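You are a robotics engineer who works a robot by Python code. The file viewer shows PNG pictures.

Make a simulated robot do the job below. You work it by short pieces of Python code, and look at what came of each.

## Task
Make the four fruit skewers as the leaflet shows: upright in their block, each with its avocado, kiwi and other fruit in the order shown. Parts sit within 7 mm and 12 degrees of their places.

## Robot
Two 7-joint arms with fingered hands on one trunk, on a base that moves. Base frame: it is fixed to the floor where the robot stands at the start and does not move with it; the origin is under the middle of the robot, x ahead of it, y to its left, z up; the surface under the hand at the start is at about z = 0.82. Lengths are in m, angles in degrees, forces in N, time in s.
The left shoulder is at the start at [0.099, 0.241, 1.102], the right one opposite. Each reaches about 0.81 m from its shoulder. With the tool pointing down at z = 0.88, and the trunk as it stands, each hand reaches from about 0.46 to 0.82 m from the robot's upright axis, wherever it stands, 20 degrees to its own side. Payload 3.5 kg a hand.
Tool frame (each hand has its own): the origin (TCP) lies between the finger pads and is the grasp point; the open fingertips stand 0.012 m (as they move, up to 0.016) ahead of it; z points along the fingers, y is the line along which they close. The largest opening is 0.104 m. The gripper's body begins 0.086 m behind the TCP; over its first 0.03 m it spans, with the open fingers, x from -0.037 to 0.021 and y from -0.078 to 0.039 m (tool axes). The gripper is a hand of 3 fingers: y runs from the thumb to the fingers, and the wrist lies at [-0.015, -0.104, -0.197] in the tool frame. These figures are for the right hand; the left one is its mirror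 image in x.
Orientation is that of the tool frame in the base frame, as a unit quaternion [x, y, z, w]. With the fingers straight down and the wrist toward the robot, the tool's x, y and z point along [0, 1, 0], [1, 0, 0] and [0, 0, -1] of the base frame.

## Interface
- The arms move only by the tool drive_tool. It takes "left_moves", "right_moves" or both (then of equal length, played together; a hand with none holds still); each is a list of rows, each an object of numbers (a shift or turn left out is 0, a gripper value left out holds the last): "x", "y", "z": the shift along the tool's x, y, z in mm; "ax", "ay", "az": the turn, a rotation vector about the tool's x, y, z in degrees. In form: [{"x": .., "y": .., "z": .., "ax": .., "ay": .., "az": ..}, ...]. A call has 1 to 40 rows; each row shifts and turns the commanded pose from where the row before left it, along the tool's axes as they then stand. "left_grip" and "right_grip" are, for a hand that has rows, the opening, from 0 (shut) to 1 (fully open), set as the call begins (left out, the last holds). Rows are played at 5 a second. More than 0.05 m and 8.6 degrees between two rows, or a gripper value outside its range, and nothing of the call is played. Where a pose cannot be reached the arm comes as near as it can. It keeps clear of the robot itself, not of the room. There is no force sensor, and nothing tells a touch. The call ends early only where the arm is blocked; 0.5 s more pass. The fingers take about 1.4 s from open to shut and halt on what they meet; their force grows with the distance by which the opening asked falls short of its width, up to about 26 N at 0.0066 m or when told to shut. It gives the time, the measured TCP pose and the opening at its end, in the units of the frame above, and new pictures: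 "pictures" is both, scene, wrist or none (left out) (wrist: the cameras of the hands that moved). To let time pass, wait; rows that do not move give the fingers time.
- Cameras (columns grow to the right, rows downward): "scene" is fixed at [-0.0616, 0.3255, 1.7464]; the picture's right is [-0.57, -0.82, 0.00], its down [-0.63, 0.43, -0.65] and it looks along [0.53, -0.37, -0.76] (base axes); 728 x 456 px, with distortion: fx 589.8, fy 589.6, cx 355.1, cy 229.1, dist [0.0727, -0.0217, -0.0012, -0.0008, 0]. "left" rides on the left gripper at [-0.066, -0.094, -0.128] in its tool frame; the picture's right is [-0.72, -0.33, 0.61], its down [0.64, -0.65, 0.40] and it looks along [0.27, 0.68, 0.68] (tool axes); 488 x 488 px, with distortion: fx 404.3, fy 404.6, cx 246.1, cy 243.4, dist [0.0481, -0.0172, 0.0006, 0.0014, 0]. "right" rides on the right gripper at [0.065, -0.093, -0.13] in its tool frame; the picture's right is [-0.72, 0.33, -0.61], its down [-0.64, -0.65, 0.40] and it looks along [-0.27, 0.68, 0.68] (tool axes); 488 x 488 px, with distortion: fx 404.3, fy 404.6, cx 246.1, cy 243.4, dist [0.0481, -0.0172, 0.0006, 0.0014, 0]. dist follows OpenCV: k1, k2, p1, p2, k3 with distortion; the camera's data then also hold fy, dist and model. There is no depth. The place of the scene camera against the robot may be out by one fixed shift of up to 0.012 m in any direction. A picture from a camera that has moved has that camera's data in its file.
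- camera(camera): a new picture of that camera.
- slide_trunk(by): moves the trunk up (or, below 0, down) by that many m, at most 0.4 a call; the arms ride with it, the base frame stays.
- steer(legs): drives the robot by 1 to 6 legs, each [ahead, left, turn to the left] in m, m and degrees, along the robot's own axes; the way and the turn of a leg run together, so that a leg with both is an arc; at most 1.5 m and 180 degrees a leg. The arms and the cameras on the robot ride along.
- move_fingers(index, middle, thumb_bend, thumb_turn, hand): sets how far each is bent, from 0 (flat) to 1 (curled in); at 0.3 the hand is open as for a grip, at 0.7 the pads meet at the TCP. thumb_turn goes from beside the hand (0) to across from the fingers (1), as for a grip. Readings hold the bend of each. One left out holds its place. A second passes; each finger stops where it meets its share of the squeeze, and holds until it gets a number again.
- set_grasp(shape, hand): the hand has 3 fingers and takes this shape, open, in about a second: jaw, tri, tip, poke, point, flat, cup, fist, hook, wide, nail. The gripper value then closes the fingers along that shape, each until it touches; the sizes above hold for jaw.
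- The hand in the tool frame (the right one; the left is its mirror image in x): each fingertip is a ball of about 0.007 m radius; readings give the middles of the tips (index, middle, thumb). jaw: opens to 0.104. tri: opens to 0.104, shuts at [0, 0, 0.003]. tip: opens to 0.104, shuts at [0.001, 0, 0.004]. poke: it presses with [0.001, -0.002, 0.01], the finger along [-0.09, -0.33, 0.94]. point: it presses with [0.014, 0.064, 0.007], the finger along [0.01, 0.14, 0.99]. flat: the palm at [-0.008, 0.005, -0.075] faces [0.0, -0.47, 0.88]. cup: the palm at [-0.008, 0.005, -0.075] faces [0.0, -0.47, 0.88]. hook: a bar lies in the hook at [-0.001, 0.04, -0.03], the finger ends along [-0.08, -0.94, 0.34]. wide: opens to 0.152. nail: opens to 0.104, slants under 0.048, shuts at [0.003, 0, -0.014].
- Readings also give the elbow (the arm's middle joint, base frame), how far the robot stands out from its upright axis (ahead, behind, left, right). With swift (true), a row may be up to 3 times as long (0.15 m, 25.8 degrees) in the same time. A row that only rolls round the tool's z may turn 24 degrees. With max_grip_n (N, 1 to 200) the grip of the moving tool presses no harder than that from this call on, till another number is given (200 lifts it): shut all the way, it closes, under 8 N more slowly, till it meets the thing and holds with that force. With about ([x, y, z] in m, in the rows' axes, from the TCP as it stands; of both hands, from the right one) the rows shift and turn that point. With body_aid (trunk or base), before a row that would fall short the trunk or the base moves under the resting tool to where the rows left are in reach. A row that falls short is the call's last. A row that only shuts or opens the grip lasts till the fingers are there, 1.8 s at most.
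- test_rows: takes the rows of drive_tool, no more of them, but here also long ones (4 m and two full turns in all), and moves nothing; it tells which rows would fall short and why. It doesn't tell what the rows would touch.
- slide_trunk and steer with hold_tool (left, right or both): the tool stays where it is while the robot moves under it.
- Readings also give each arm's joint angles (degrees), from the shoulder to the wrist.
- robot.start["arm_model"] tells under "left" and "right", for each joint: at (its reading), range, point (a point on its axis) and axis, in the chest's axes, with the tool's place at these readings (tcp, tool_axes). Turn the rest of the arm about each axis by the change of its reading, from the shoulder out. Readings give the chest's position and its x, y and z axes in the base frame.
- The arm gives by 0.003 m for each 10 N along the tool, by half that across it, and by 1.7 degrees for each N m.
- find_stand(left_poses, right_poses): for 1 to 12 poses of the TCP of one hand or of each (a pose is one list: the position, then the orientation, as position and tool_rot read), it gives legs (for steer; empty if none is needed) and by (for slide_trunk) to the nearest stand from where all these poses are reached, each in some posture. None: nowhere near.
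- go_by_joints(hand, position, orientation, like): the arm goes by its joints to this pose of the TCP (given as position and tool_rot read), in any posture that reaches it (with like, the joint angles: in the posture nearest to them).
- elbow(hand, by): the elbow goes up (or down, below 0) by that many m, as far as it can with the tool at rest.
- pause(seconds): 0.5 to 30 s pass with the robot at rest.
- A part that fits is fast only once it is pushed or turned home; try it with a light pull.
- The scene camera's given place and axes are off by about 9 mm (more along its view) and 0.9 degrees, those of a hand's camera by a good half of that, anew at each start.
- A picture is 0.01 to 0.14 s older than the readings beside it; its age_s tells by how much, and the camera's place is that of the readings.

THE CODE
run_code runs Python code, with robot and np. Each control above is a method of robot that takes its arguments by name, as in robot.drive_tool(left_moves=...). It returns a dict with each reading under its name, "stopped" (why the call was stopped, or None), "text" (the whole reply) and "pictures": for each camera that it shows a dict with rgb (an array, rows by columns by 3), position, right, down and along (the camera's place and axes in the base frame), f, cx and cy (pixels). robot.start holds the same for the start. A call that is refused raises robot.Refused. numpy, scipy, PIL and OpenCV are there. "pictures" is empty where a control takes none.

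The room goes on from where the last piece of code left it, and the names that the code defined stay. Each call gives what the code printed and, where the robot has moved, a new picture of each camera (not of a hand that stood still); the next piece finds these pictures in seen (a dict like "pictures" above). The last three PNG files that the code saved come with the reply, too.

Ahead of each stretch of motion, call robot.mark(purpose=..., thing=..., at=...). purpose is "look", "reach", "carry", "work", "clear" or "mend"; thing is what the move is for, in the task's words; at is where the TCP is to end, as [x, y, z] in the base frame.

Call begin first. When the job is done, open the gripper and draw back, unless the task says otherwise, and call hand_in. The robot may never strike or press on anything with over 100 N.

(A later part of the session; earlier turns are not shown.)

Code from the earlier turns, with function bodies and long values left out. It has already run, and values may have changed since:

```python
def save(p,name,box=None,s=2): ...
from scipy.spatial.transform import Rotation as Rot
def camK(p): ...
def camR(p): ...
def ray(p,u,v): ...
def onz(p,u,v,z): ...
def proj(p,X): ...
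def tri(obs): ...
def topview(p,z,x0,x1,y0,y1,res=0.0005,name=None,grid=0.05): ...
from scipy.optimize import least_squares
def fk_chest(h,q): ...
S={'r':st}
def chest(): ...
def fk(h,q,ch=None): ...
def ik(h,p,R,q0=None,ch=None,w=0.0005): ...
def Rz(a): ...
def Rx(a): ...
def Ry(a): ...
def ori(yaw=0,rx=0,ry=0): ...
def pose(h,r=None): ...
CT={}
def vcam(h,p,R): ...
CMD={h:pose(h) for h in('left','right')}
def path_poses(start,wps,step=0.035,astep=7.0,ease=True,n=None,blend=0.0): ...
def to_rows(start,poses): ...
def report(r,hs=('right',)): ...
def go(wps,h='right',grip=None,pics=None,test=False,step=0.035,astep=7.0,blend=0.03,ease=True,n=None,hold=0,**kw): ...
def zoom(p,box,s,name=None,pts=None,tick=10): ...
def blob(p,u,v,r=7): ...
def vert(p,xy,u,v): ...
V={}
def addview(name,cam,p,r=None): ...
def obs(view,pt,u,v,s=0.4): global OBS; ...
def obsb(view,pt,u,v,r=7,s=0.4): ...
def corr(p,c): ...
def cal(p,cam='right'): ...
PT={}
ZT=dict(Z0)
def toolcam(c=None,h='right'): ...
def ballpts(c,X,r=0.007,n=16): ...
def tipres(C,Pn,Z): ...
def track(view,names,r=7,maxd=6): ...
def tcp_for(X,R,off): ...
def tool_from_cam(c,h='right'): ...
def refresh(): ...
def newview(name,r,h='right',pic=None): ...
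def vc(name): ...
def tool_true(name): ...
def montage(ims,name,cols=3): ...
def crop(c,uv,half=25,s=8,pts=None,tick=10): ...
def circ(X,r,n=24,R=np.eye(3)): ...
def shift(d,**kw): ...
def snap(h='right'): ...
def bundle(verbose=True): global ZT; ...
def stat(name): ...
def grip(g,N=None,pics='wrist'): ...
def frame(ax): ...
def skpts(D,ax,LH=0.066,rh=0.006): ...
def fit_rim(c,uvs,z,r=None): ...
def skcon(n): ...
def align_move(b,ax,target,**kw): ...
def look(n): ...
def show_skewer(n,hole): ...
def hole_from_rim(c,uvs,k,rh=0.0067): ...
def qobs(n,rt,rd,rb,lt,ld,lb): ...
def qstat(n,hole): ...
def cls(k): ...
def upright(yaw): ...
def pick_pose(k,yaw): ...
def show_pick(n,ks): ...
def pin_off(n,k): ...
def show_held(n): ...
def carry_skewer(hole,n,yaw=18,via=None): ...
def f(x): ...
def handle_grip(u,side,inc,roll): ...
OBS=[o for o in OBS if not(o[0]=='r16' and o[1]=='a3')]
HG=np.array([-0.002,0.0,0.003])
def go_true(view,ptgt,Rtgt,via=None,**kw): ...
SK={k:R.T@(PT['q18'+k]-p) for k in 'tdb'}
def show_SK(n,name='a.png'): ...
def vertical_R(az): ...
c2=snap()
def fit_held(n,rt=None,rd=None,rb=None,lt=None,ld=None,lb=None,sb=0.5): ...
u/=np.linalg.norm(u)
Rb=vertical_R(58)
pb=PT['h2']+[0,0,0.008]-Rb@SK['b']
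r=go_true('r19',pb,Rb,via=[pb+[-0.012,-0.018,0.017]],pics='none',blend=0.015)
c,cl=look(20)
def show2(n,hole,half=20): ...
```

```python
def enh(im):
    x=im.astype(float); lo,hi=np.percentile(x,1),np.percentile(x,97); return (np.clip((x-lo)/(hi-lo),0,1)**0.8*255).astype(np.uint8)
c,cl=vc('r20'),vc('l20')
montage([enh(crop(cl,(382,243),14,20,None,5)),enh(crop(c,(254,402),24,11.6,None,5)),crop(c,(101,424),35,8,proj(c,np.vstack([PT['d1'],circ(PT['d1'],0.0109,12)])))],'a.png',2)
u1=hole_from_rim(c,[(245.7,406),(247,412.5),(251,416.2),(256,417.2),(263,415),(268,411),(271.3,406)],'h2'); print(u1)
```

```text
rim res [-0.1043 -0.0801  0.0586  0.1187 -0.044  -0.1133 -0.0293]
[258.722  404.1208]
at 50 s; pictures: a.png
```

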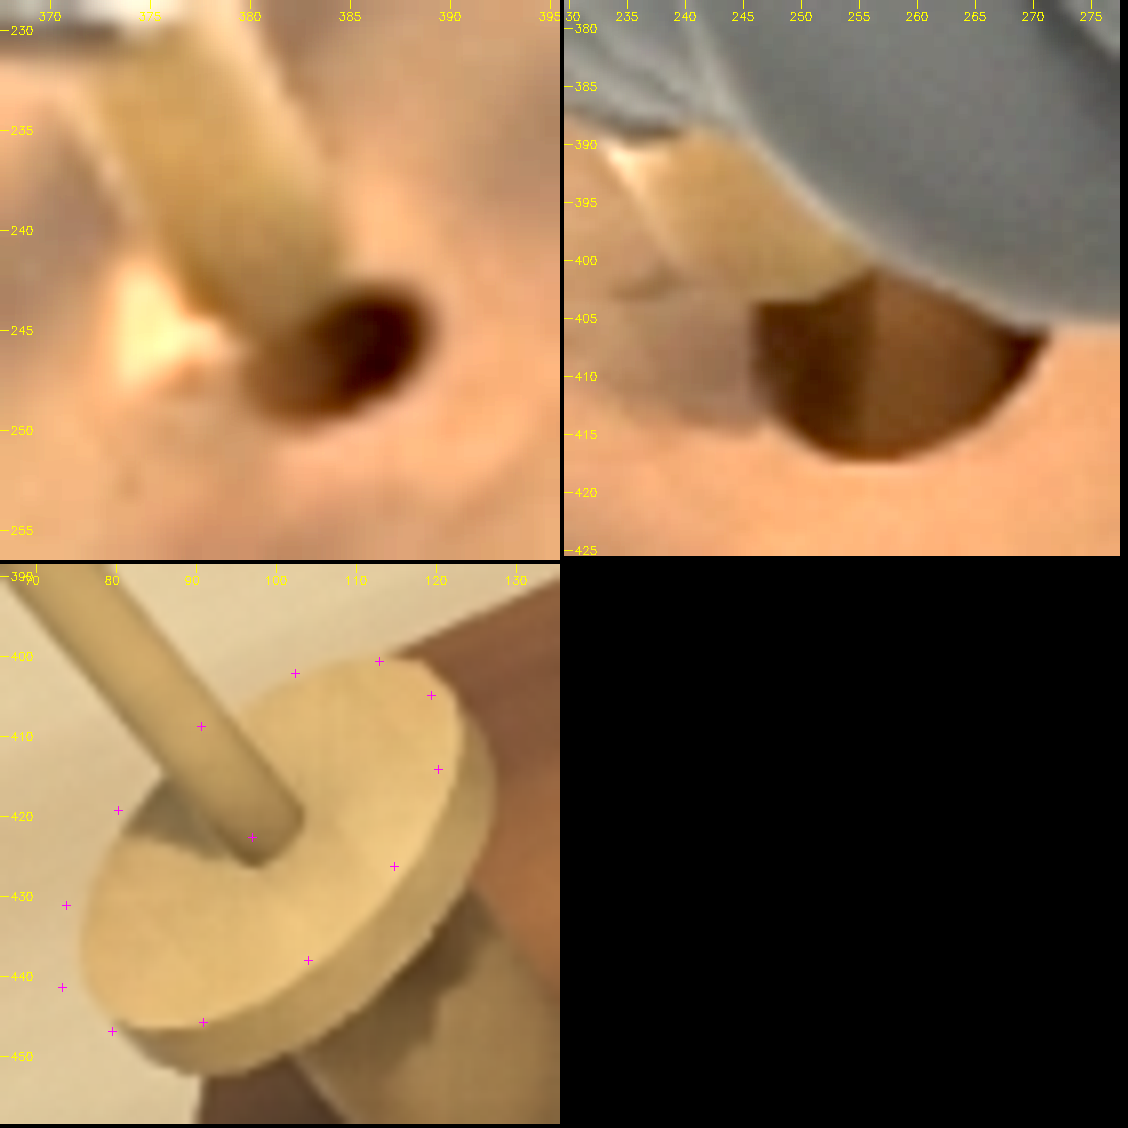

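```python
obs('r20','h2',*u1,0.4); obs('r20','d1',99.3,422.6,0.7); obs('l20','h2',384.4,246.3,0.4)
OBS=[o for o in OBS if not(o[0]=='l20' and o[1]=='h4')]
qobs(20,(56,26.7),(198,294.6),(249.3,392.7),(329.3,142),(363.3,207.2),(381.2,241.9))
bundle(); stat('r20'); b,ax,p=qstat(20,'h2'); print(SK)
```

```text
right [6.2 2.2 1.2] [ 0.02  0.42 -0.49] +- [0.5 0.4 0.6] [0.08 0.09 0.07]
{'a': 0.8449, 'b': 0.8422, 'h': 0.8604, 'k': 0.837, 'r': 0.8452, 'sd': 0.8901, 'st': 0.9875, 'zd': 0.8903, 'zt': 0.9876} cost 51.8 n 233
big [('r16', 'q16b', [1.6, -1.4]), ('r18', 'q18b', [1.5, -0.7])]
r20 true [ 0.7146 -0.0757  0.9129] true-cmd mm [-5.2  0.1 -0.5] [-0.04  0.46  0.17]
tilt [-1.0476 -0.2834] bottom-hole mm [-0.6959  1.2414  9.8272]
{'t': array([ 0.1039,  0.006 , -0.0482]), 'd': array([ 0.0168, -0.0023, -0.0057]), 'b': array([-0.037 , -0.0074,  0.0205])}
at 50 s; pictures: none, as the robot has not moved
```

```python
r=align_move(b,ax,PT['h2']+[0,0,0.003],ptrue=p,n=2,pics='none')
c,cl=look(21); print(track('l21',['h3'],7))
def show3(n,hole):
    c,cl=vc('r%s'%n),vc('l%s'%n); p,R=tool_true('r%s'%n); t,d,b=[p+R@SK[k] for k in 'tdb']; F=frame((t-b)/np.linalg.norm(t-b))
    ims=[]
    for cc in(cl,c):
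        ims+=[crop(cc,proj(cc,t),14,14,[proj(cc,t)],5),crop(cc,proj(cc,d),14 if cc is cl else 28,14 if cc is cl else 7,proj(cc,np.vstack([d,circ(d,0.0109,12,F)])),5 if cc is cl else 10),enh(crop(cc,proj(cc,0.5*(b+PT[hole])),14 if cc is cl else 24,14 if cc is cl else 8.1,None,5))]
    montage(ims,'a.png'); print([(np.round(proj(cl,X),1).tolist(),np.round(proj(c,X),1).tolist()) for X in(t,d,b,PT[hole])])
show3(21,'h2')
```

```text
right t 50.3 stop None p [ 0.7167 -0.0776  0.9058] err mm [-4.6 -0.8 -0.8] deg [0.27 0.04 0.17] w 0.0045 q [82.2, 34.8, -85.0, 88.4, 2.4, -34.9, 148.1]
{'h3': ([0.1, 0.9], 6.3)}
[([331.3, 145.8], [55.9, 26.5]), ([365.2, 210.2], [198.0, 294.6]), ([383.3, 244.2], [249.3, 392.8]), ([384.4, 246.0], [250.0, 398.8])]
at 50 s; pictures: scene, right, a.png
```

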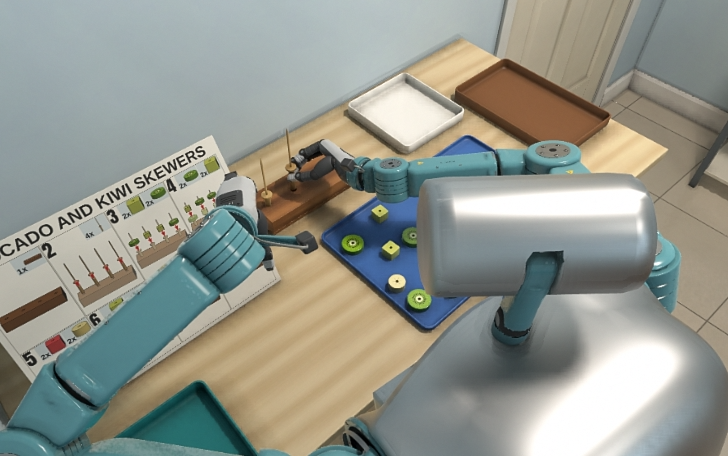

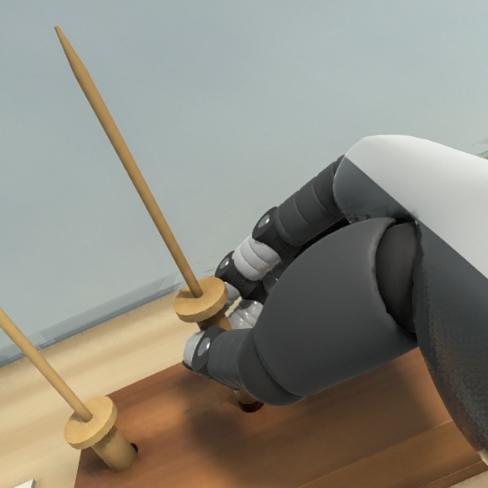

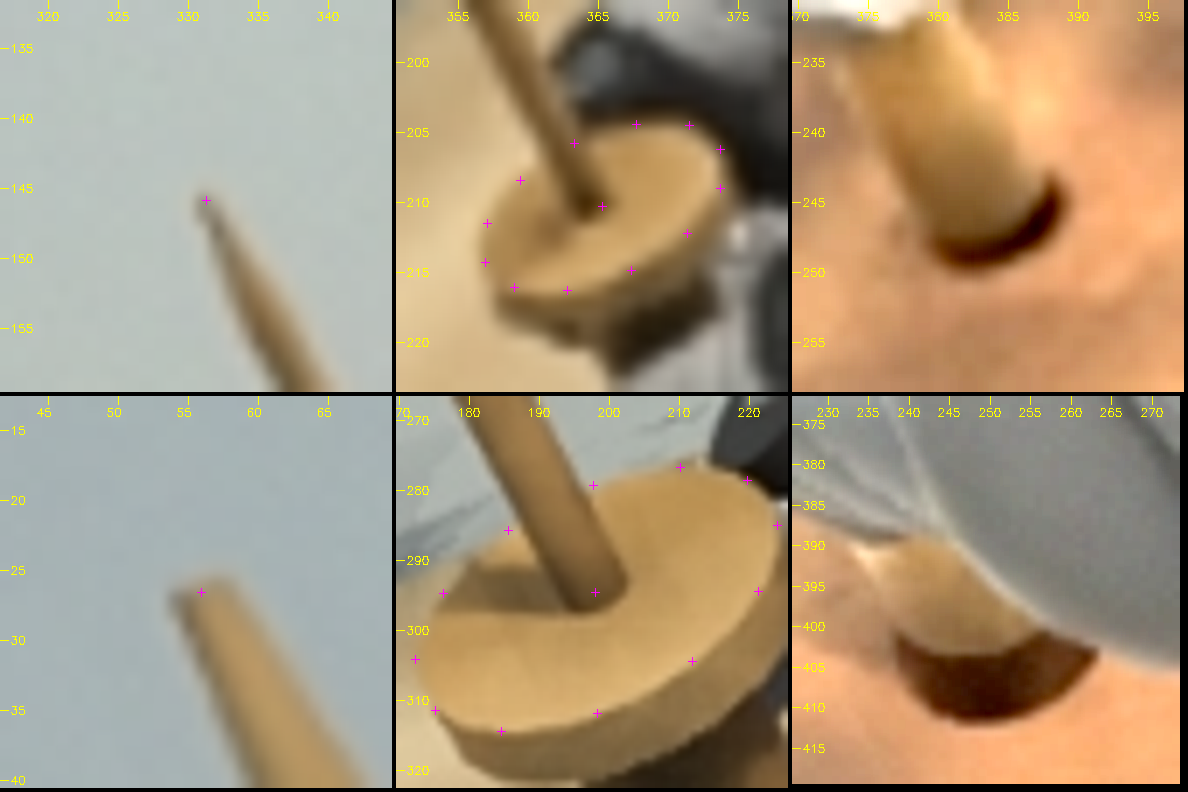

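```python
c=vc('r21'); u1=hole_from_rim(c,[(238.2,401),(239.6,407.3),(244,411.3),(248.5,412.2),(255,410.3),(260,406.5),(263.3,402.5)],'h2'); print(u1)
obs('r21','h2',*u1,0.4); obs('l21','h2',384.4,246.3,0.4); OBS=[o for o in OBS if not(o[0]=='l21' and o[1]=='h3')]
qobs(21,(56,26.7),(198,294.6),(249.3,392.7),(331.3,146),(365.2,210.5),(383.2,244.2))
bundle(); stat('r21'); b,ax,p=qstat(21,'h2')
e=(b-PT['h2'])
if np.hypot(*e[:2])<0.0015:
    p0,R0=CMD['right']; dxy=np.r_[-e[:2],0]
    robot.mark(purpose='work',thing='skewer into the block',at=(p0+dxy+[0,0,-0.023]).round(4).tolist())
    poses=[(p0+dxy+[0,0,-z],R0) for z in(0.0005,0.003,0.006,0.010,0.015,0.020,0.0225)]
    r=robot.drive_tool(right_moves=to_rows(CMD['right'],poses)); S['r']=r; CMD['right']=poses[-1]; report(r); print(r['right_fingertips'])
    c,cl=look(22); show3(22,'h2')
```

```text
rim res [-0.1325 -0.1415  0.0676  0.176   0.0154 -0.1674 -0.1003]
[251.5422 398.6435]
right [6.1 2.2 1.3] [ 0.01  0.43 -0.49] +- [0.5 0.4 0.5] [0.08 0.09 0.07]
{'a': 0.8448, 'b': 0.8421, 'h': 0.8602, 'k': 0.8369, 'r': 0.8451, 'sd': 0.89, 'st': 0.9874, 'zd': 0.8901, 'zt': 0.9875} cost 52.5 n 241
big [('r16', 'q16b', [1.6, -1.3]), ('r18', 'q18b', [1.5, -0.6])]
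r21 true [ 0.7172 -0.0771  0.9055] true-cmd mm [-4.1 -0.3 -1.1] [0.3  0.12 0.16]
tilt [-0.3293 -0.3401] bottom-hole mm [ 1.0929 -0.1317  2.8271]
right t 52.1 stop None p [ 0.7159 -0.0775  0.8832] err mm [-4.3 -0.9 -0.9] deg [ 0.19 -0.01  0.12] w 0.0025 q [78.5, 34.1, -83.4, 86.8, -1.6, -33.7, 149.2]
[[0.0059, 0.0074, 0.0042], [-0.0118, 0.0064, 0.005], [-0.0007, -0.0148, 0.0032]]
[([340.6, 161.6], [56.0, 26.8]), ([373.0, 223.3], [198.1, 294.7]), ([390.4, 256.0], [249.4, 392.8]), ([384.4, 246.1], [233.3, 364.3])]
at 52 s; pictures: scene, right, a.png
```

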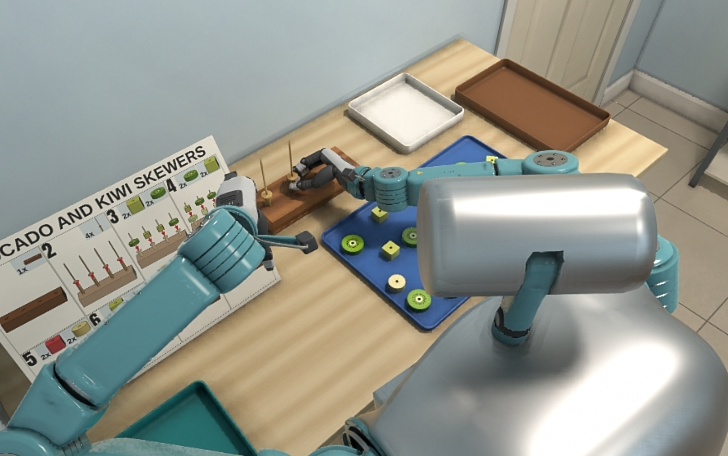

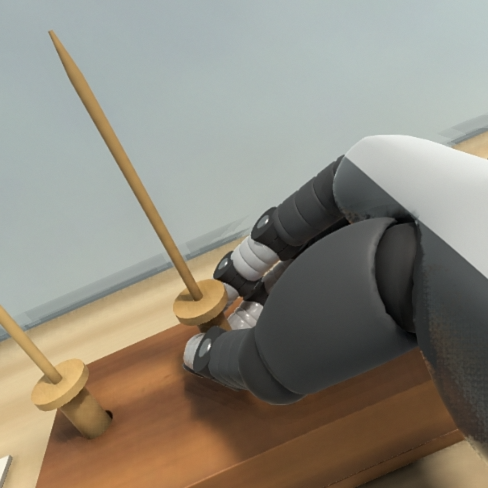

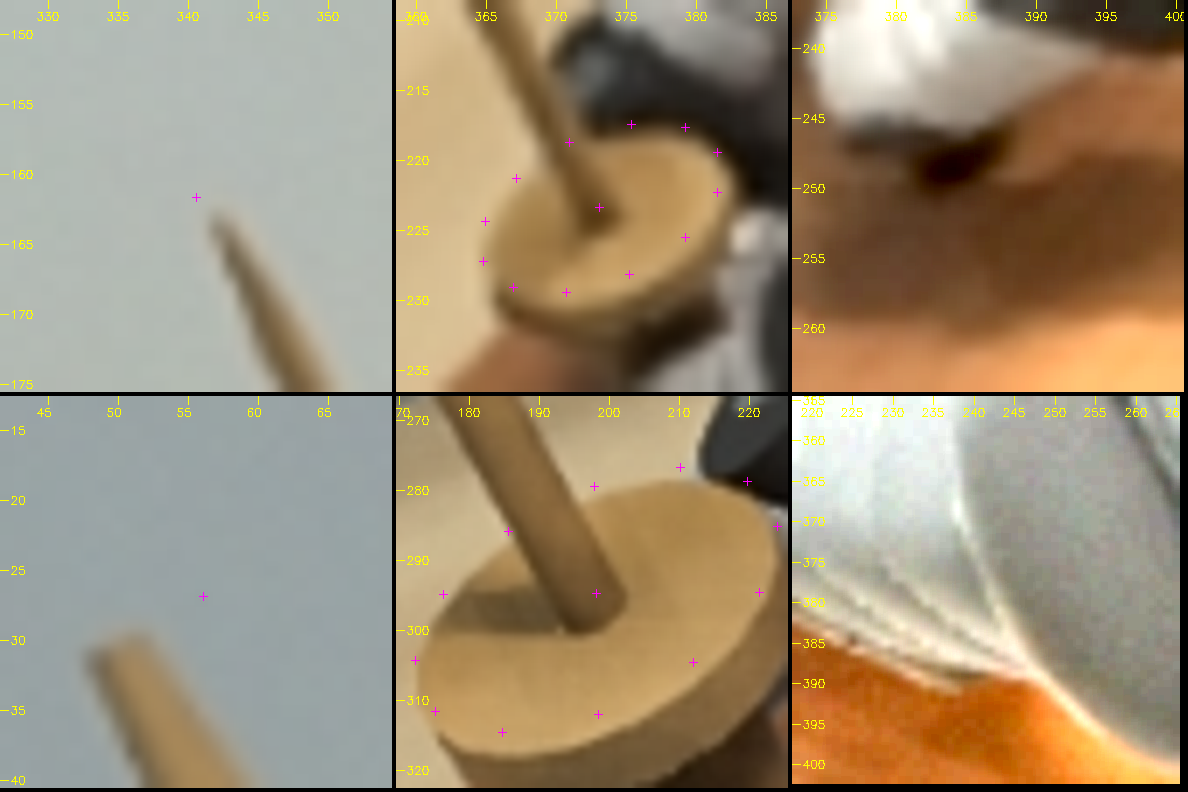

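```python
print('holder top',vert(vc('r6'),PT['s4d'][:2],122.5,407),vert(vc('r13'),PT['s4d'][:2],209.5,446.5))
def side_R(az,inc=21):
    a=np.radians(az); i=np.radians(inc); F=np.array([np.cos(a),np.sin(a),0]); U=np.array([0,0,1.])
    z=np.cos(i)*F-np.sin(i)*U; x=np.cos(i)*U+np.sin(i)*F; return np.c_[x,np.cross(z,x),z]
for k in('s2d','s1d'):
    for az in(58,70,85,100):
        R=side_R(az); pg=PT[k]-[0,0,0.0215]-R@HG; q=S['r']['right_joint angles']
        for pp,RR in path_poses(CMD['right'],[(pg-R[:,2]*0.05+[0,0,0.03],R),(pg,R)]): q,ep,er=ik('right',pp,RR,q)
        print(k,az,np.round(q),round(ep,1),fk('right',q)[2][[3,5]].round(3).tolist())
print(S['r']['right_elbow'])
```

```text
holder top [ 0.3887 -0.4468  0.8495] [ 0.3886 -0.4471  0.8503]
s2d 58 [-59.  47.  41. 132. -38.   9. 168.] 0.0 [[-0.076, -0.475, 1.021], [0.187, -0.455, 0.928]]
s2d 70 [-58.  54.  44. 123. -27.  24. 159.] 0.0 [[-0.048, -0.496, 1.028], [0.213, -0.492, 0.928]]
s2d 85 [ 22. 106. -64. 112.  40.  47. 101.] 0.0 [[0.101, -0.537, 1.161], [0.256, -0.53, 0.928]]
s2d 100 [ 71.  97. -97. 100.   4.  54. 131.] 0.0 [[0.089, -0.543, 1.102], [0.308, -0.555, 0.928]]
s1d 58 [ 120.  130. -146.  140.  -31.   -2.  158.] 0.0 [[-0.071, -0.48, 1.024], [0.181, -0.406, 0.928]]
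s1d 70 [ 121.  125. -141.  132.  -29.   13.  158.] 0.0 [[-0.047, -0.497, 1.03], [0.208, -0.443, 0.928]]
s1d 85 [-50.  60.  37. 122. -33.  33. 163.] 0.0 [[-0.012, -0.51, 1.019], [0.251, -0.48, 0.928]]
s1d 100 [ 70.  97. -96. 111.   5.  44. 129.] 0.0 [[0.087, -0.543, 1.103], [0.302, -0.505, 0.928]]
[0.3457, -0.3839, 0.9967]
at 52 s; pictures: none, as the robot has not moved
```

```python
for n in(16,17,18,19,20,21,22): print(n,V['r%d'%n]['r']['right_elbow'],V['r%d'%n]['r']['right_joint angles'])
cs2=dict(vc('s1'),rgb=snap('scene')['rgb'])
pts=np.vstack([np.linspace(PT[k+'d'],PT[k+'t'],5) for k in('s1','s2')]+[fk('right',S['r']['right_joint angles'])[2][[3,5]]])
zoom(cs2,(340,110,660,340),4,'a.png',proj(cs2,pts),20)
print(fk('right',S['r']['right_joint angles'])[2])
```

```text
16 [0.3904, -0.3241, 1.0978] [102.5, 20.9, -91.0, 67.7, 64.7, -108.1, 119.3]
17 [0.3974, -0.3013, 1.0916] [101.8, 16.9, -100.2, 65.3, 68.1, -104.4, 127.0]
18 [0.3974, -0.3013, 1.0916] [101.9, 16.8, -99.9, 65.2, 68.1, -104.3, 127.0]
19 [0.3959, -0.3023, 1.1211] [107.4, 17.6, -102.6, 67.6, 73.1, -105.8, 127.0]
20 [0.3485, -0.3903, 1.0145] [82.6, 35.1, -84.9, 89.7, 2.0, -35.8, 148.2]
21 [0.3466, -0.3857, 1.0153] [82.2, 34.8, -85.0, 88.4, 2.4, -34.9, 148.1]
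22 [0.3457, -0.3839, 0.9967] [78.5, 34.1, -83.4, 86.8, -1.6, -33.7, 149.2]
[[ 0.0979 -0.1733  1.1008]
 [ 0.0979 -0.2403  1.1007]
 [ 0.1662 -0.291   1.0698]
 [ 0.3414 -0.3857  0.9941]
 [ 0.4154 -0.3327  0.9719]
 [ 0.5282 -0.1831  0.9449]
 [ 0.5778 -0.1655  0.929 ]]
at 52 s; pictures: a.png
```

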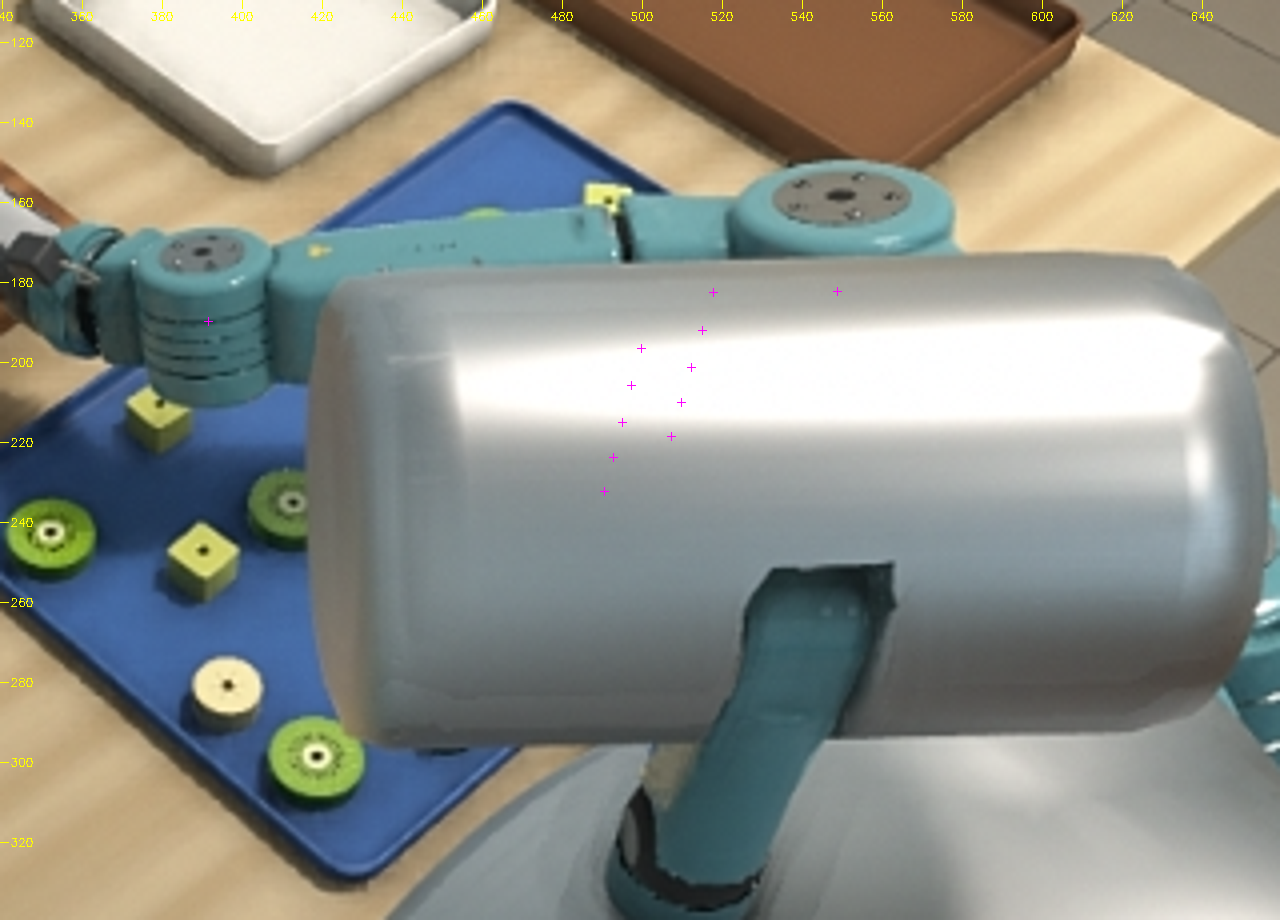

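```python
robot.mark(purpose='clear',thing='skewer',at=(CMD['right'][0]-CMD['right'][1][:,2]*0.05).round(4).tolist())
r=grip(0.36,pics='none')
r=robot.elbow(hand='right',by=0.12); S['r']=r; report(r); print(r['right_elbow'],r['stopped'])
c,cl=look(23)
Dn=PT['h2']+[0,0,0.030]; Tn=Dn+[0,0,0.0972]
zoom(cl,(280,130,440,300),6,'a.png',proj(cl,np.vstack([Dn,Tn,circ(Dn,0.0109,12),PT['t1']])))
```

```text
right t 53.7 stop None p [ 0.7158 -0.0773  0.8833] err mm [-4.4 -0.7 -0.8] deg [ 0.19 -0.01  0.12] w 0.0384 q [78.5, 34.1, -83.4, 86.8, -1.6, -33.7, 149.2]
tips [[0.0059, 0.0263, 0.0038], [-0.0112, 0.0259, 0.0039], [-0.0003, -0.0268, 0.0023]] [0.56, 0.55, 0.55, 1.0]
right t 54.6 stop None p [ 0.7158 -0.0767  0.8835] err mm [-4.4 -0.1 -0.6] deg [-0.   -0.01  0.17] w 0.0386 q [91.9, 33.3, -103.3, 86.9, -6.8, -34.8, 169.7]
[0.362, -0.3831, 1.0425] None
at 55 s; pictures: scene, right, a.png
```

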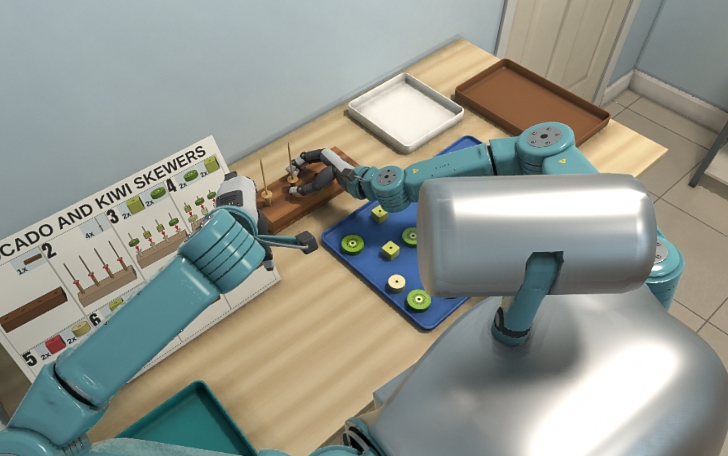

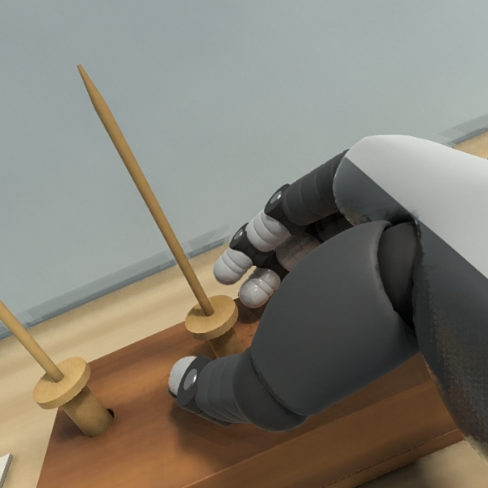

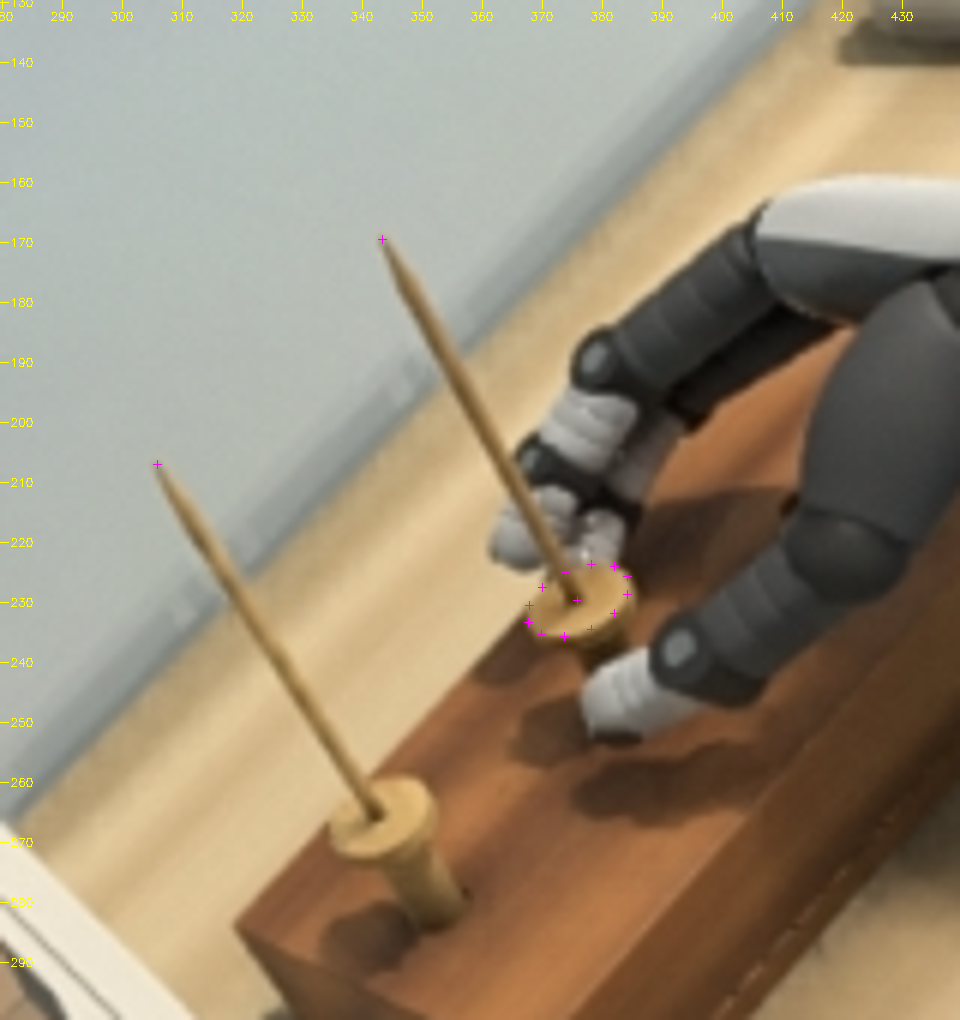

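```python
obs('l23','t2',343.6,169.8,0.6); obs('l23','d2',376,229.6,0.6); obs('r23','t2',80.3,66,0.6); obs('r23','d2',211,314,0.7); PT['t2']=Tn; PT['d2']=Dn
obs('l23','t1',306,207.3,0.6); track('l23',['h4'],7)
def armpts(q):
    p,R,pts=fk('right',q); return pts
def sim(wps,start=None,q=None,verbose=True,**kw):
    q=np.array(q if q is not None else S['r']['right_joint angles'],float); out=[]
    for pp,RR in path_poses(start or CMD['right'],wps,**kw):
        q,ep,er=ik('right',pp,RR,q); pts=armpts(q); out.append((pp,q,pts,ep))
    if verbose:
        for pp,q,pts,ep in out[::max(1,len(out)//8)]+out[-1:]: print(pp.round(3),np.round(q),'elbow',pts[3].round(3),'wrist',pts[5].round(3),round(ep,1))
    return out
p0,R0=CMD['right']
pv,Rv=np.array([0.40,-0.42,1.07]),ori(42,0,12)
reg=np.array([[0.368,-0.27,0.85],[0.392,-0.475,0.85],[0.30,-0.3,0.83],[0.45,-0.3,0.83],[0.33,-0.2,0.83],[0.372,-0.298,0.988]])
print(np.round(proj(vcam('right',pv,Rv),reg)).tolist())
wps=[(p0-R0[:,2]*0.04+[0,0,0.012],R0),(p0+[-0.035,-0.07,0.16],ori(0,0,48)),(pv,Rv)]
o=sim(wps); go(wps,test=True);
```

```text
[[36.0, 275.0], [129.0, 513.0], [-55.0, 334.0], [130.0, 296.0], [-28.0, 226.0], [70.0, 208.0]]
[ 0.713 -0.088  0.895] [  94.   35. -104.   89.   -5.  -35.  169.] elbow [ 0.357 -0.395  1.051] wrist [ 0.527 -0.194  0.957] 0.0
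[ 0.697 -0.116  0.943] [ 108.   42. -113.   95.    8.  -25.  161.] elbow [ 0.34  -0.426  1.111] wrist [ 0.526 -0.239  1.019] 0.0
[ 0.691 -0.132  0.996] [ 133.   36. -138.   89.   20.   -1.  161.] elbow [ 0.331 -0.406  1.208] wrist [ 0.553 -0.277  1.096] 0.0
[ 0.68  -0.152  1.045] [ 141.   32. -147.   78.    9.   24.  172.] elbow [ 0.322 -0.389  1.245] wrist [ 0.578 -0.31   1.163] 0.8
[ 0.631 -0.198  1.049] [ 147.   42. -147.   85.   -5.   30.  172.] elbow [ 0.284 -0.433  1.247] wrist [ 0.545 -0.356  1.18 ] 1.3
[ 0.583 -0.245  1.053] [ 154.   52. -147.   90.  -19.   39.  172.] elbow [ 0.243 -0.471  1.239] wrist [ 0.51  -0.399  1.198] 1.6
[ 0.534 -0.292  1.058] [ 162.   62. -147.   95.  -33.   49.  172.] elbow [ 0.199 -0.503  1.22 ] wrist [ 0.471 -0.436  1.216] 0.6
[ 0.485 -0.338  1.062] [ 170.   73. -146.   98.  -44.   63.  170.] elbow [ 0.161 -0.528  1.186] wrist [ 0.431 -0.472  1.233] 0.0
[ 0.437 -0.385  1.067] [ 170.   84. -133.   99.  -54.   81.  166.] elbow [ 0.137 -0.542  1.138] wrist [ 0.391 -0.507  1.249] 0.0
[ 0.4  -0.42  1.07] [ 170.   90. -125.   99.  -58.   93.  161.] elbow [ 0.122 -0.546  1.112] wrist [ 0.36  -0.531  1.26 ] 0.0
[ 0.4  -0.42  1.07] [ 170.   90. -125.   99.  -58.   93.  161.] elbow [ 0.122 -0.546  1.112] wrist [ 0.36  -0.531  1.26 ] 0.0
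every row is in reach
right fingertips at the last pose, as now bent (base frame): [[0.412, -0.399, 1.068], [0.423, -0.411, 1.064], [0.377, -0.439, 1.068]]
at 55 s; pictures: scene
```

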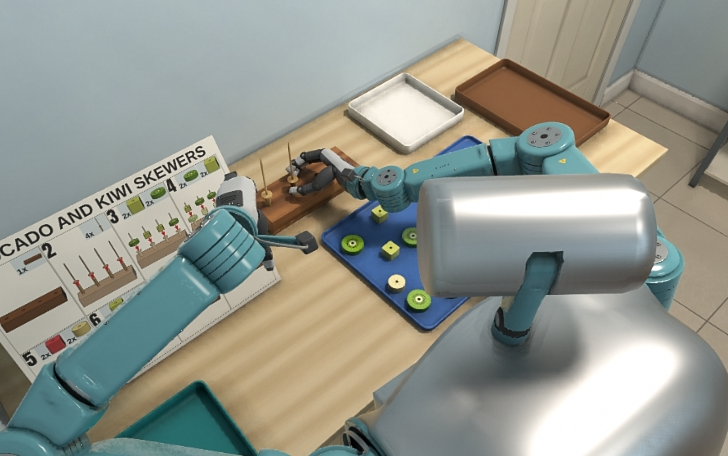

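```python
pv,Rv=np.array([0.385,-0.40,1.07]),ori(45,0,10)
print(np.round(proj(vcam('right',pv,Rv),reg)).tolist())
wps=[(p0-R0[:,2]*0.04+[0,0,0.012],R0),(p0+[-0.05,-0.075,0.12],ori(-25,0,25)),(pv,Rv)]
o=sim(wps); go(wps,test=True);
```

```text
[[60.0, 283.0], [141.0, 531.0], [-31.0, 338.0], [149.0, 308.0], [-0.0, 230.0], [108.0, 225.0]]
[ 0.713 -0.088  0.895] [  94.   35. -104.   89.   -5.  -35.  169.] elbow [ 0.356 -0.396  1.051] wrist [ 0.526 -0.194  0.957] 0.0
[ 0.695 -0.116  0.932] [ 109.   40. -113.   98.   15.  -36.  156.] elbow [ 0.346 -0.418  1.115] wrist [ 0.515 -0.215  1.021] 0.0
[ 0.684 -0.132  0.964] [ 127.   36. -125.   98.   46.  -36.  135.] elbow [ 0.34  -0.403  1.191] wrist [ 0.521 -0.211  1.095] 0.0
[ 0.673 -0.148  0.996] [ 136.   32. -127.   94.   74.  -44.  108.] elbow [ 0.333 -0.384  1.232] wrist [ 0.531 -0.2    1.161] 0.0
[ 0.631 -0.185  1.013] [ 142.   42. -127.  101.   82.  -45.   88.] elbow [ 0.297 -0.427  1.237] wrist [ 0.503 -0.245  1.186] 0.0
[ 0.58  -0.231  1.025] [ 147.   56. -127.  109.   90.  -46.   63.] elbow [ 0.246 -0.482  1.217] wrist [ 0.465 -0.308  1.201] 0.0
[ 0.528 -0.276  1.037] [ 150.   70. -124.  112.  102.  -53.   36.] elbow [ 0.197 -0.518  1.183] wrist [ 0.43  -0.368  1.216] 0.0
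[ 0.476 -0.321  1.049] [ 154.   80. -121.  112.  112.  -65.   13.] elbow [ 0.157 -0.537  1.149] wrist [ 0.398 -0.423  1.232] 0.0
[ 0.424 -0.366  1.061] [ 158.   88. -117.  109.  119.  -80.   -6.] elbow [ 0.13  -0.545  1.121] wrist [ 0.368 -0.474  1.249] 0.0
[ 0.385 -0.4    1.07 ] [ 161.   92. -114.  106.  122.  -93.  -17.] elbow [ 0.117 -0.546  1.106] wrist [ 0.346 -0.509  1.262] 0.0
[ 0.385 -0.4    1.07 ] [ 161.   92. -114.  106.  122.  -93.  -17.] elbow [ 0.117 -0.546  1.106] wrist [ 0.346 -0.509  1.262] 0.0
every row is in reach
right fingertips at the last pose, as now bent (base frame): [[0.396, -0.378, 1.068], [0.408, -0.39, 1.065], [0.363, -0.42, 1.068]]
at 55 s; pictures: scene
```

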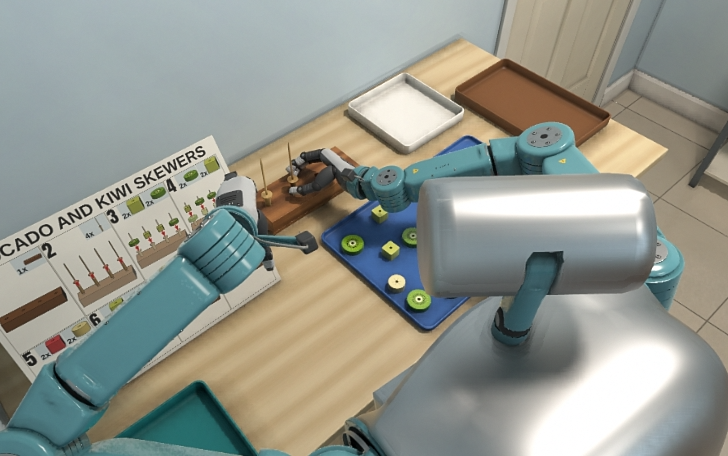

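```python
pv,Rv=np.array([0.365,-0.40,1.07]),ori(42,0,10)
wps=[(p0-R0[:,2]*0.04+[0,0,0.012],R0),(p0+[-0.05,-0.075,0.12],ori(-25,0,25)),(pv,Rv)]
robot.mark(purpose='look',thing='skewers in the holder, after the forearm passed low over them',at=pv.tolist())
r=go(wps,pics='wrist'); print(r['right_elbow'])
c=newview('r24',r)
pts=np.vstack([np.linspace(PT[k+'d'],PT[k+'t'],3) for k in('s1','s2')]+[PT[k] for k in PT if k[0] in 'akrb'])
zoom(c,(0,60,300,488),3,'a.png',proj(c,pts),20)
```

```text
right t 59.1 stop None p [ 0.3635 -0.4031  1.0713] err mm [-1.5 -3.1  1.3] deg [ 0.19 -0.05  0.15] w 0.0384 q [148.9, 96.4, -98.9, 109.5, 121.7, -94.5, -14.0]
[0.0985, -0.5454, 1.0954]
at 59 s; pictures: scene, right, a.png
```

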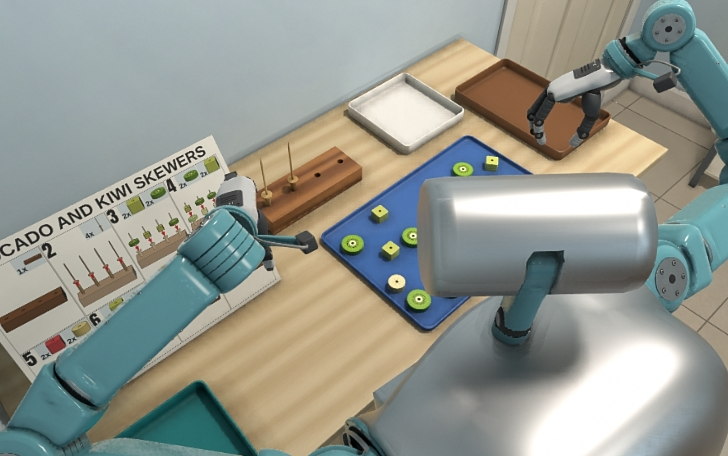

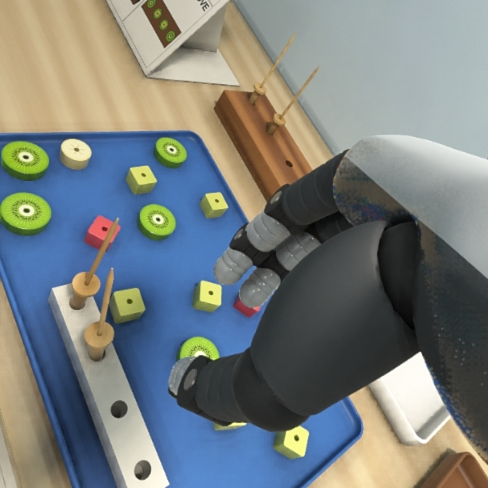

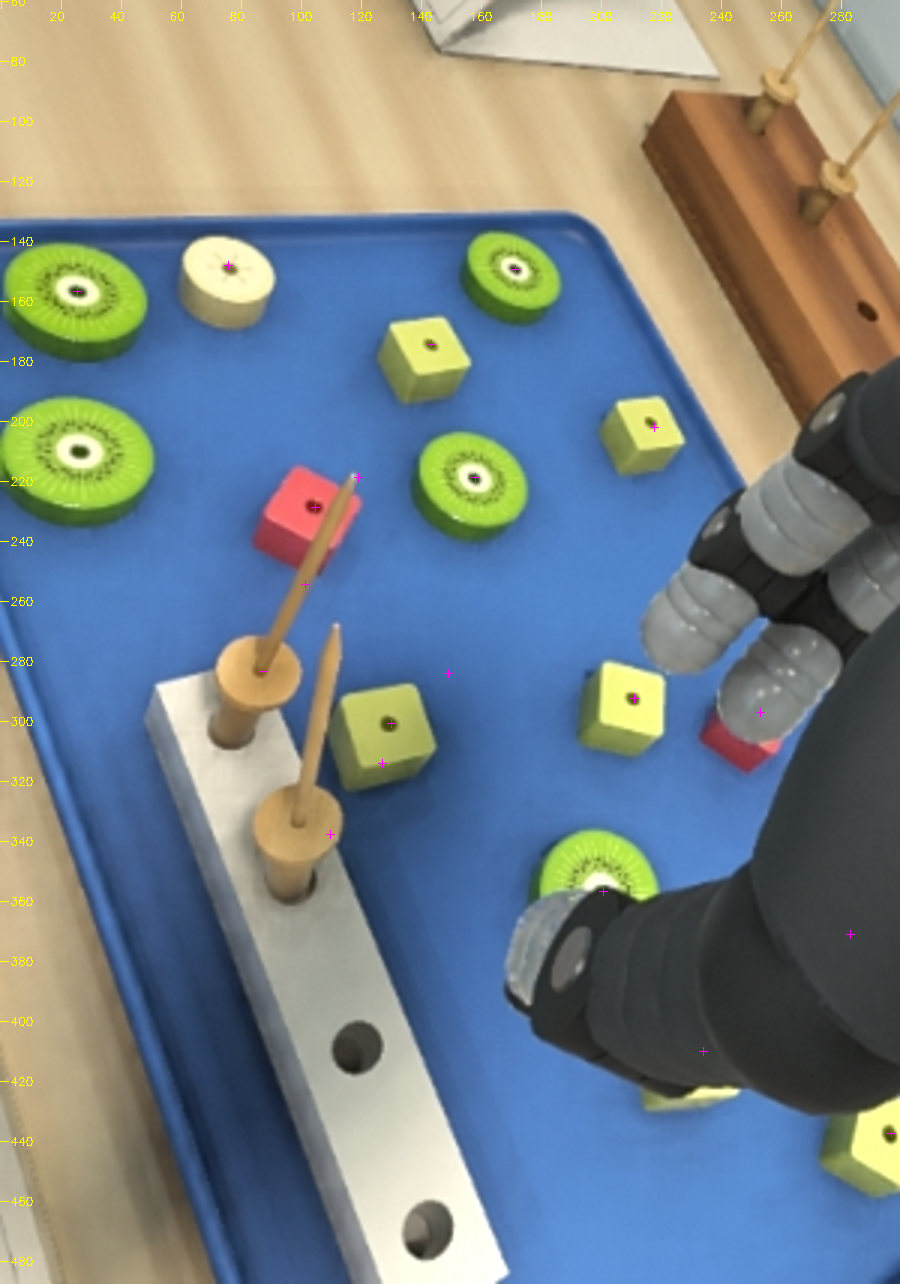

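```python
print(track('r24',['k3','k4','k5','a3','a5','a6','a1','r2','b1'],7), obsb('r24','k6',26,210,7))
c=vc('r24'); print('a4',np.array(blob(c,*proj(c,PT['a4']),6)[:2])-proj(c,PT['a4']))
ims=[crop(c,(112,270),14,14,None,5),crop(c,(99,343),28,7),crop(c,(117,219),14,14,None,5),crop(c,(83,293),28,7),crop(c,(118,409),14,14,None,5),crop(c,(142,469),14,14,None,5)]
montage(ims,'a.png')
```

```text
{'k3': ([-0.4, 0.2], 3.8), 'k4': ([-0.2, 0.1], 3.0), 'k5': ([0.0, 0.1], 4.8), 'a3': ([-0.6, 0.3], 4.4), 'a5': ([-0.7, 0.1], 5.6), 'a6': ([-0.3, 0.1], 3.9), 'a1': ([-0.6, 0.5], 5.1), 'r2': ([-0.5, -0.2], 5.1), 'b1': ([0.4, 1.3], 4.5)} (np.float64(26.12), np.float64(210.15), np.float64(5.4))
a4 [-1.2937 -1.4804]
at 59 s; pictures: a.png
```

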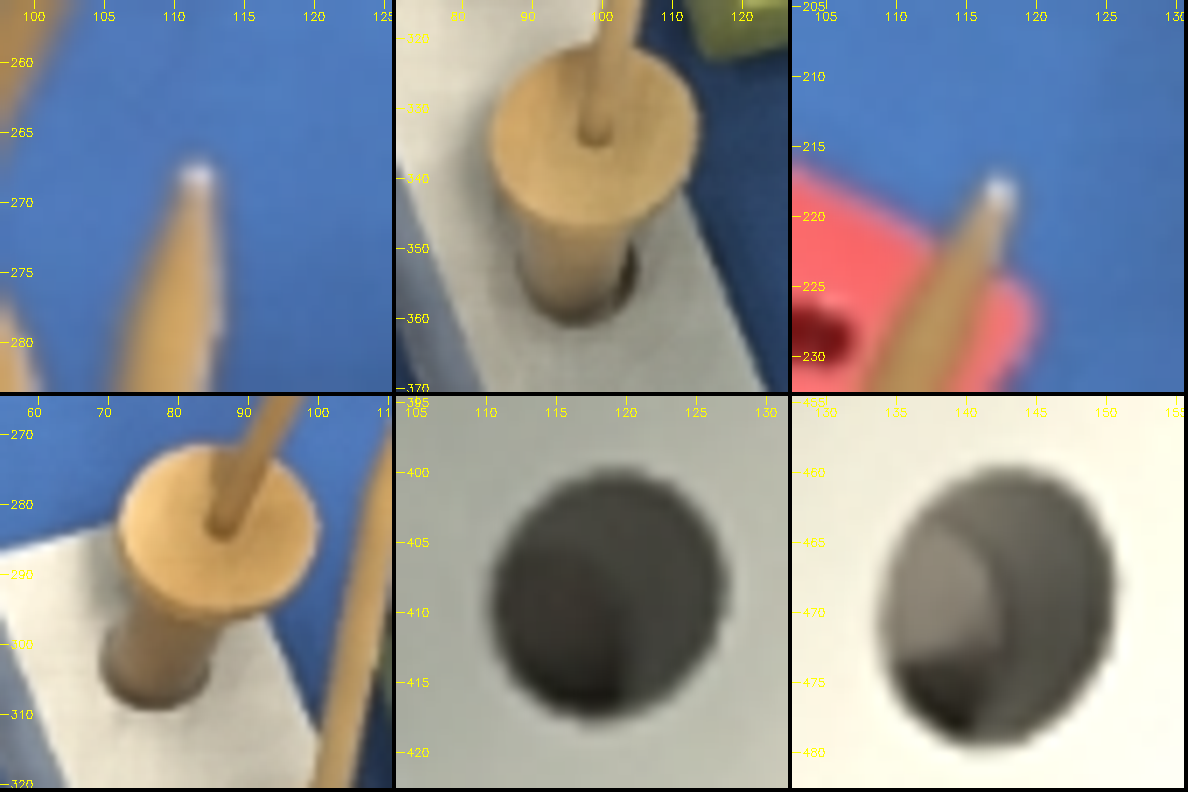

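```python
obs('r24','s1t',117.3,218.2,0.5); obs('r24','s1d',86.3,283,0.5)
bundle(); c=vc('r24')
print('s1 res',proj(c,PT['s1t'])-[117.3,218.2],proj(c,PT['s1d'])-[86.3,283])
H2=onz(c,96.7,352.8,0.850); print('hole',H2,PT['s2d'], 'other holes',onz(c,118.7,408.7,0.85),onz(c,142.1,469.4,0.85),PT['s3d'],PT['s4d'])
D2=onz(c,99,333.4,ZT['sd']-0.0002)
f=lambda s: np.linalg.norm(c['position']+s*ray(c,111.6,268)-D2)-0.0974
from scipy.optimize import brentq
T2=c['position']+brentq(f,0.15,0.3)*ray(c,111.6,268); U2=(T2-D2)/0.0974; print(D2,T2,np.degrees(U2[:2]),'at hole',D2-U2*(D2[2]-0.85)/U2[2])
# capsule model of the right arm, for clearance to upright pins
def seg_d(P,a,b):
    t=np.clip((P-a)@(b-a)/((b-a)@(b-a)),0,1); return np.linalg.norm(P-(a+t[:,None]*(b-a)),axis=1)
def arm_clear(q,P):
    p,R,J=fk('right',q); cam=p+R@CT['right'][0]
    caps=[(J[1],J[3],0.06),(J[3],J[3],0.078),(J[3],J[4],0.06),(J[4],J[5],0.052),(J[5],J[5],0.066),(J[5],J[6],0.055),(J[6],p+R@[-0.003,-0.015,-0.09],0.04),(J[6],cam,0.02),(cam,cam,0.025)]
    return min((seg_d(P,a,b+1e-6)-rr).min() for a,b,rr in caps)
def pin(d,t=None): return np.linspace(d-[0,0,0.03],d+[0,0,0.098] if t is None else t,12)
S1=pin(PT['s1d'])
def tiltR(u):
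    w=np.cross([0,0,1.],u); return Rot.from_rotvec(w/np.linalg.norm(w)*np.arcsin(np.linalg.norm(w))).as_matrix()
for az in(85,95,105):
    Rg=tiltR(U2)@side_R(az,24); pg=D2-0.0205*U2-Rg@HG; pre=pg-Rg[:,2]*0.05
    o=sim([(pre+[0,-0.03,0.05],Rg),(pre,Rg),(pg,Rg)],verbose=False); q=o[-1][1]
    print('pick',az,np.round(q),o[-1][2][[3,5]].round(3).tolist(),round(max(x[3] for x in o),1))
    for azb in(70,80,90):
        Rb=side_R(azb,24); pb=PT['h3']+[0,0,0.04]
        o2=sim([(pg+[0,0,0.05],Rg),(pg+[0.1,0,0.07],Rb),(pb+[0,0,0.02],Rb),(pb-[0,0,0.02],Rb)],start=(pg,Rg),q=q,verbose=False)
        print('   place',azb,np.round(o2[-1][1]),o2[-1][2][[3,5]].round(3).tolist(),'clear',round(min(arm_clear(x[1],S1) for x in o2),3),round(max(x[3] for x in o2),1),'J6',np.round([x[1][5] for x in o2][::3]))
```

```text
right [6.1 2.3 1.3] [ 0.02  0.43 -0.49] +- [0.5 0.4 0.5] [0.07 0.08 0.07]
{'a': 0.8447, 'b': 0.8407, 'h': 0.8601, 'k': 0.8367, 'r': 0.8449, 'sd': 0.8899, 'st': 0.9873, 'zd': 0.89, 'zt': 0.9873} cost 54.7 n 258
big [('r16', 'q16b', [1.6, -1.3]), ('r18', 'q18b', [1.5, -0.7])]
s1 res [0.3911 0.1629] [0.0376 0.0961]
hole [ 0.3768 -0.3473  0.85  ] [ 0.3769 -0.3479  0.8899] other holes [ 0.3828 -0.3974  0.85  ] [ 0.3885 -0.447   0.85  ] [ 0.3827 -0.3974  0.8899] [ 0.3886 -0.4469  0.8899]
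[ 0.3706 -0.3427  0.8897] [ 0.3583 -0.3326  0.9858] [-7.2211  5.9406] at hole [ 0.3757 -0.3469  0.85  ]
pick 85 [ 146.  135. -139.  118.  122.  -50.   -7.] [[-0.032, -0.469, 0.948], [0.244, -0.516, 0.941]] 0.0
   place 70 [ 107.   35. -129.   78.  128.   17.   53.] [[0.359, -0.398, 1.101], [0.558, -0.276, 0.946]] clear 0.039 0.0 J6 [-50. -33.  -3.  16.  18.  17.]
   place 80 [ 87.  39. -93.  68. 160. -10.  -5.] [[0.341, -0.411, 1.031], [0.585, -0.302, 0.946]] clear 0.046 0.0 J6 [-50. -41. -17.  -8.  -7. -10.]
   place 90 [ 73.  31. -59.  53. 124. -37.   5.] [[0.343, -0.375, 0.98], [0.616, -0.323, 0.946]] clear 0.004 0.0 J6 [-50. -48. -34. -33. -34. -37.]
pick 95 [ 145.  124. -142.  112.  133.  -54.  -16.] [[0.0, -0.503, 0.981], [0.276, -0.534, 0.947]] 0.0
   place 70 [ 107.   35. -129.   78.  128.   18.   53.] [[0.359, -0.398, 1.101], [0.558, -0.276, 0.946]] clear 0.039 0.0 J6 [-55. -38.  -9.  12.  19.  17.]
   place 80 [ 87.  39. -93.  68. 160. -10.  -5.] [[0.341, -0.411, 1.031], [0.585, -0.302, 0.946]] clear 0.046 0.0 J6 [-55. -40. -17.  -8.  -7. -10.]
   place 90 [ 73.  31. -59.  53. 125. -37.   4.] [[0.343, -0.376, 0.981], [0.616, -0.323, 0.946]] clear 0.005 0.0 J6 [-55. -47. -34. -32. -34. -37.]
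pick 105 [ 141.  111. -144.  105.  146.  -57.  -28.] [[0.042, -0.531, 1.027], [0.311, -0.546, 0.953]] 0.0
   place 70 [ 77.  41. -79.  78.  39. -11. 110.] [[0.324, -0.419, 1.001], [0.558, -0.276, 0.946]] clear 0.038 0.0 J6 [-58. -47. -21.  -2. -13. -16. -11.]
   place 80 [ 87.  39. -94.  68. 161. -10.  -6.] [[0.341, -0.411, 1.031], [0.585, -0.302, 0.946]] clear 0.046 0.0 J6 [-58. -45. -22. -10.  -6.  -9.]
   place 90 [ 73.  31. -60.  53. 126. -36.   4.] [[0.343, -0.376, 0.981], [0.616, -0.323, 0.946]] clear 0.005 0.0 J6 [-58. -47. -34. -32. -33. -36.]
at 59 s; pictures: none, as the robot has not moved
```

```python
Rg=tiltR(U2)@side_R(95,23); pg=D2-0.0205*U2-Rg@HG; pre=pg-Rg[:,2]*0.03
robot.mark(purpose='reach',thing='skewer',at=pg.round(4).tolist())
dp=np.array([0.002,0.002,0.0])
wps=[(pre+dp+[0,-0.035,0.05],Rg),(pre+dp,Rg)]
t=go(wps,test=True)
r=go(wps,pics='wrist'); print(r['right_elbow'])
c=newview('r25',r); print(track('r25',[k for k in PT if k[0] in 'akrb' and k!='a4'],8))
zoom(c,(0,0,340,488),2.4,'a.png',np.vstack([proj(c,skpts(D2,U2,0.04)),proj(c,skpts(PT['s1d'],np.array([0,0,1.]),0.04))]),20)
```

```text
every row is in reach
right fingertips at the last pose, as now bent (base frame): [[0.397, -0.363, 0.894], [0.4, -0.371, 0.88], [0.346, -0.372, 0.884]]
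right t 62.3 stop None p [ 0.3736 -0.3722  0.8852] err mm [-2.1 -1.6 -2.2] deg [0.11 0.31 0.11] w 0.0384 q [144.6, 122.1, -138.4, 106.4, 137.3, -58.9, -17.3]
[0.0022, -0.5064, 0.9909]
{'a6': ([1.8, -2.8], 12.1), 'b1': ([-1.7, -0.1], 4.4), 'k3': ([-1.6, 0.3], 3.7), 'k4': ([-1.0, -0.3], 2.1)}
at 62 s; pictures: scene, right, a.png
```

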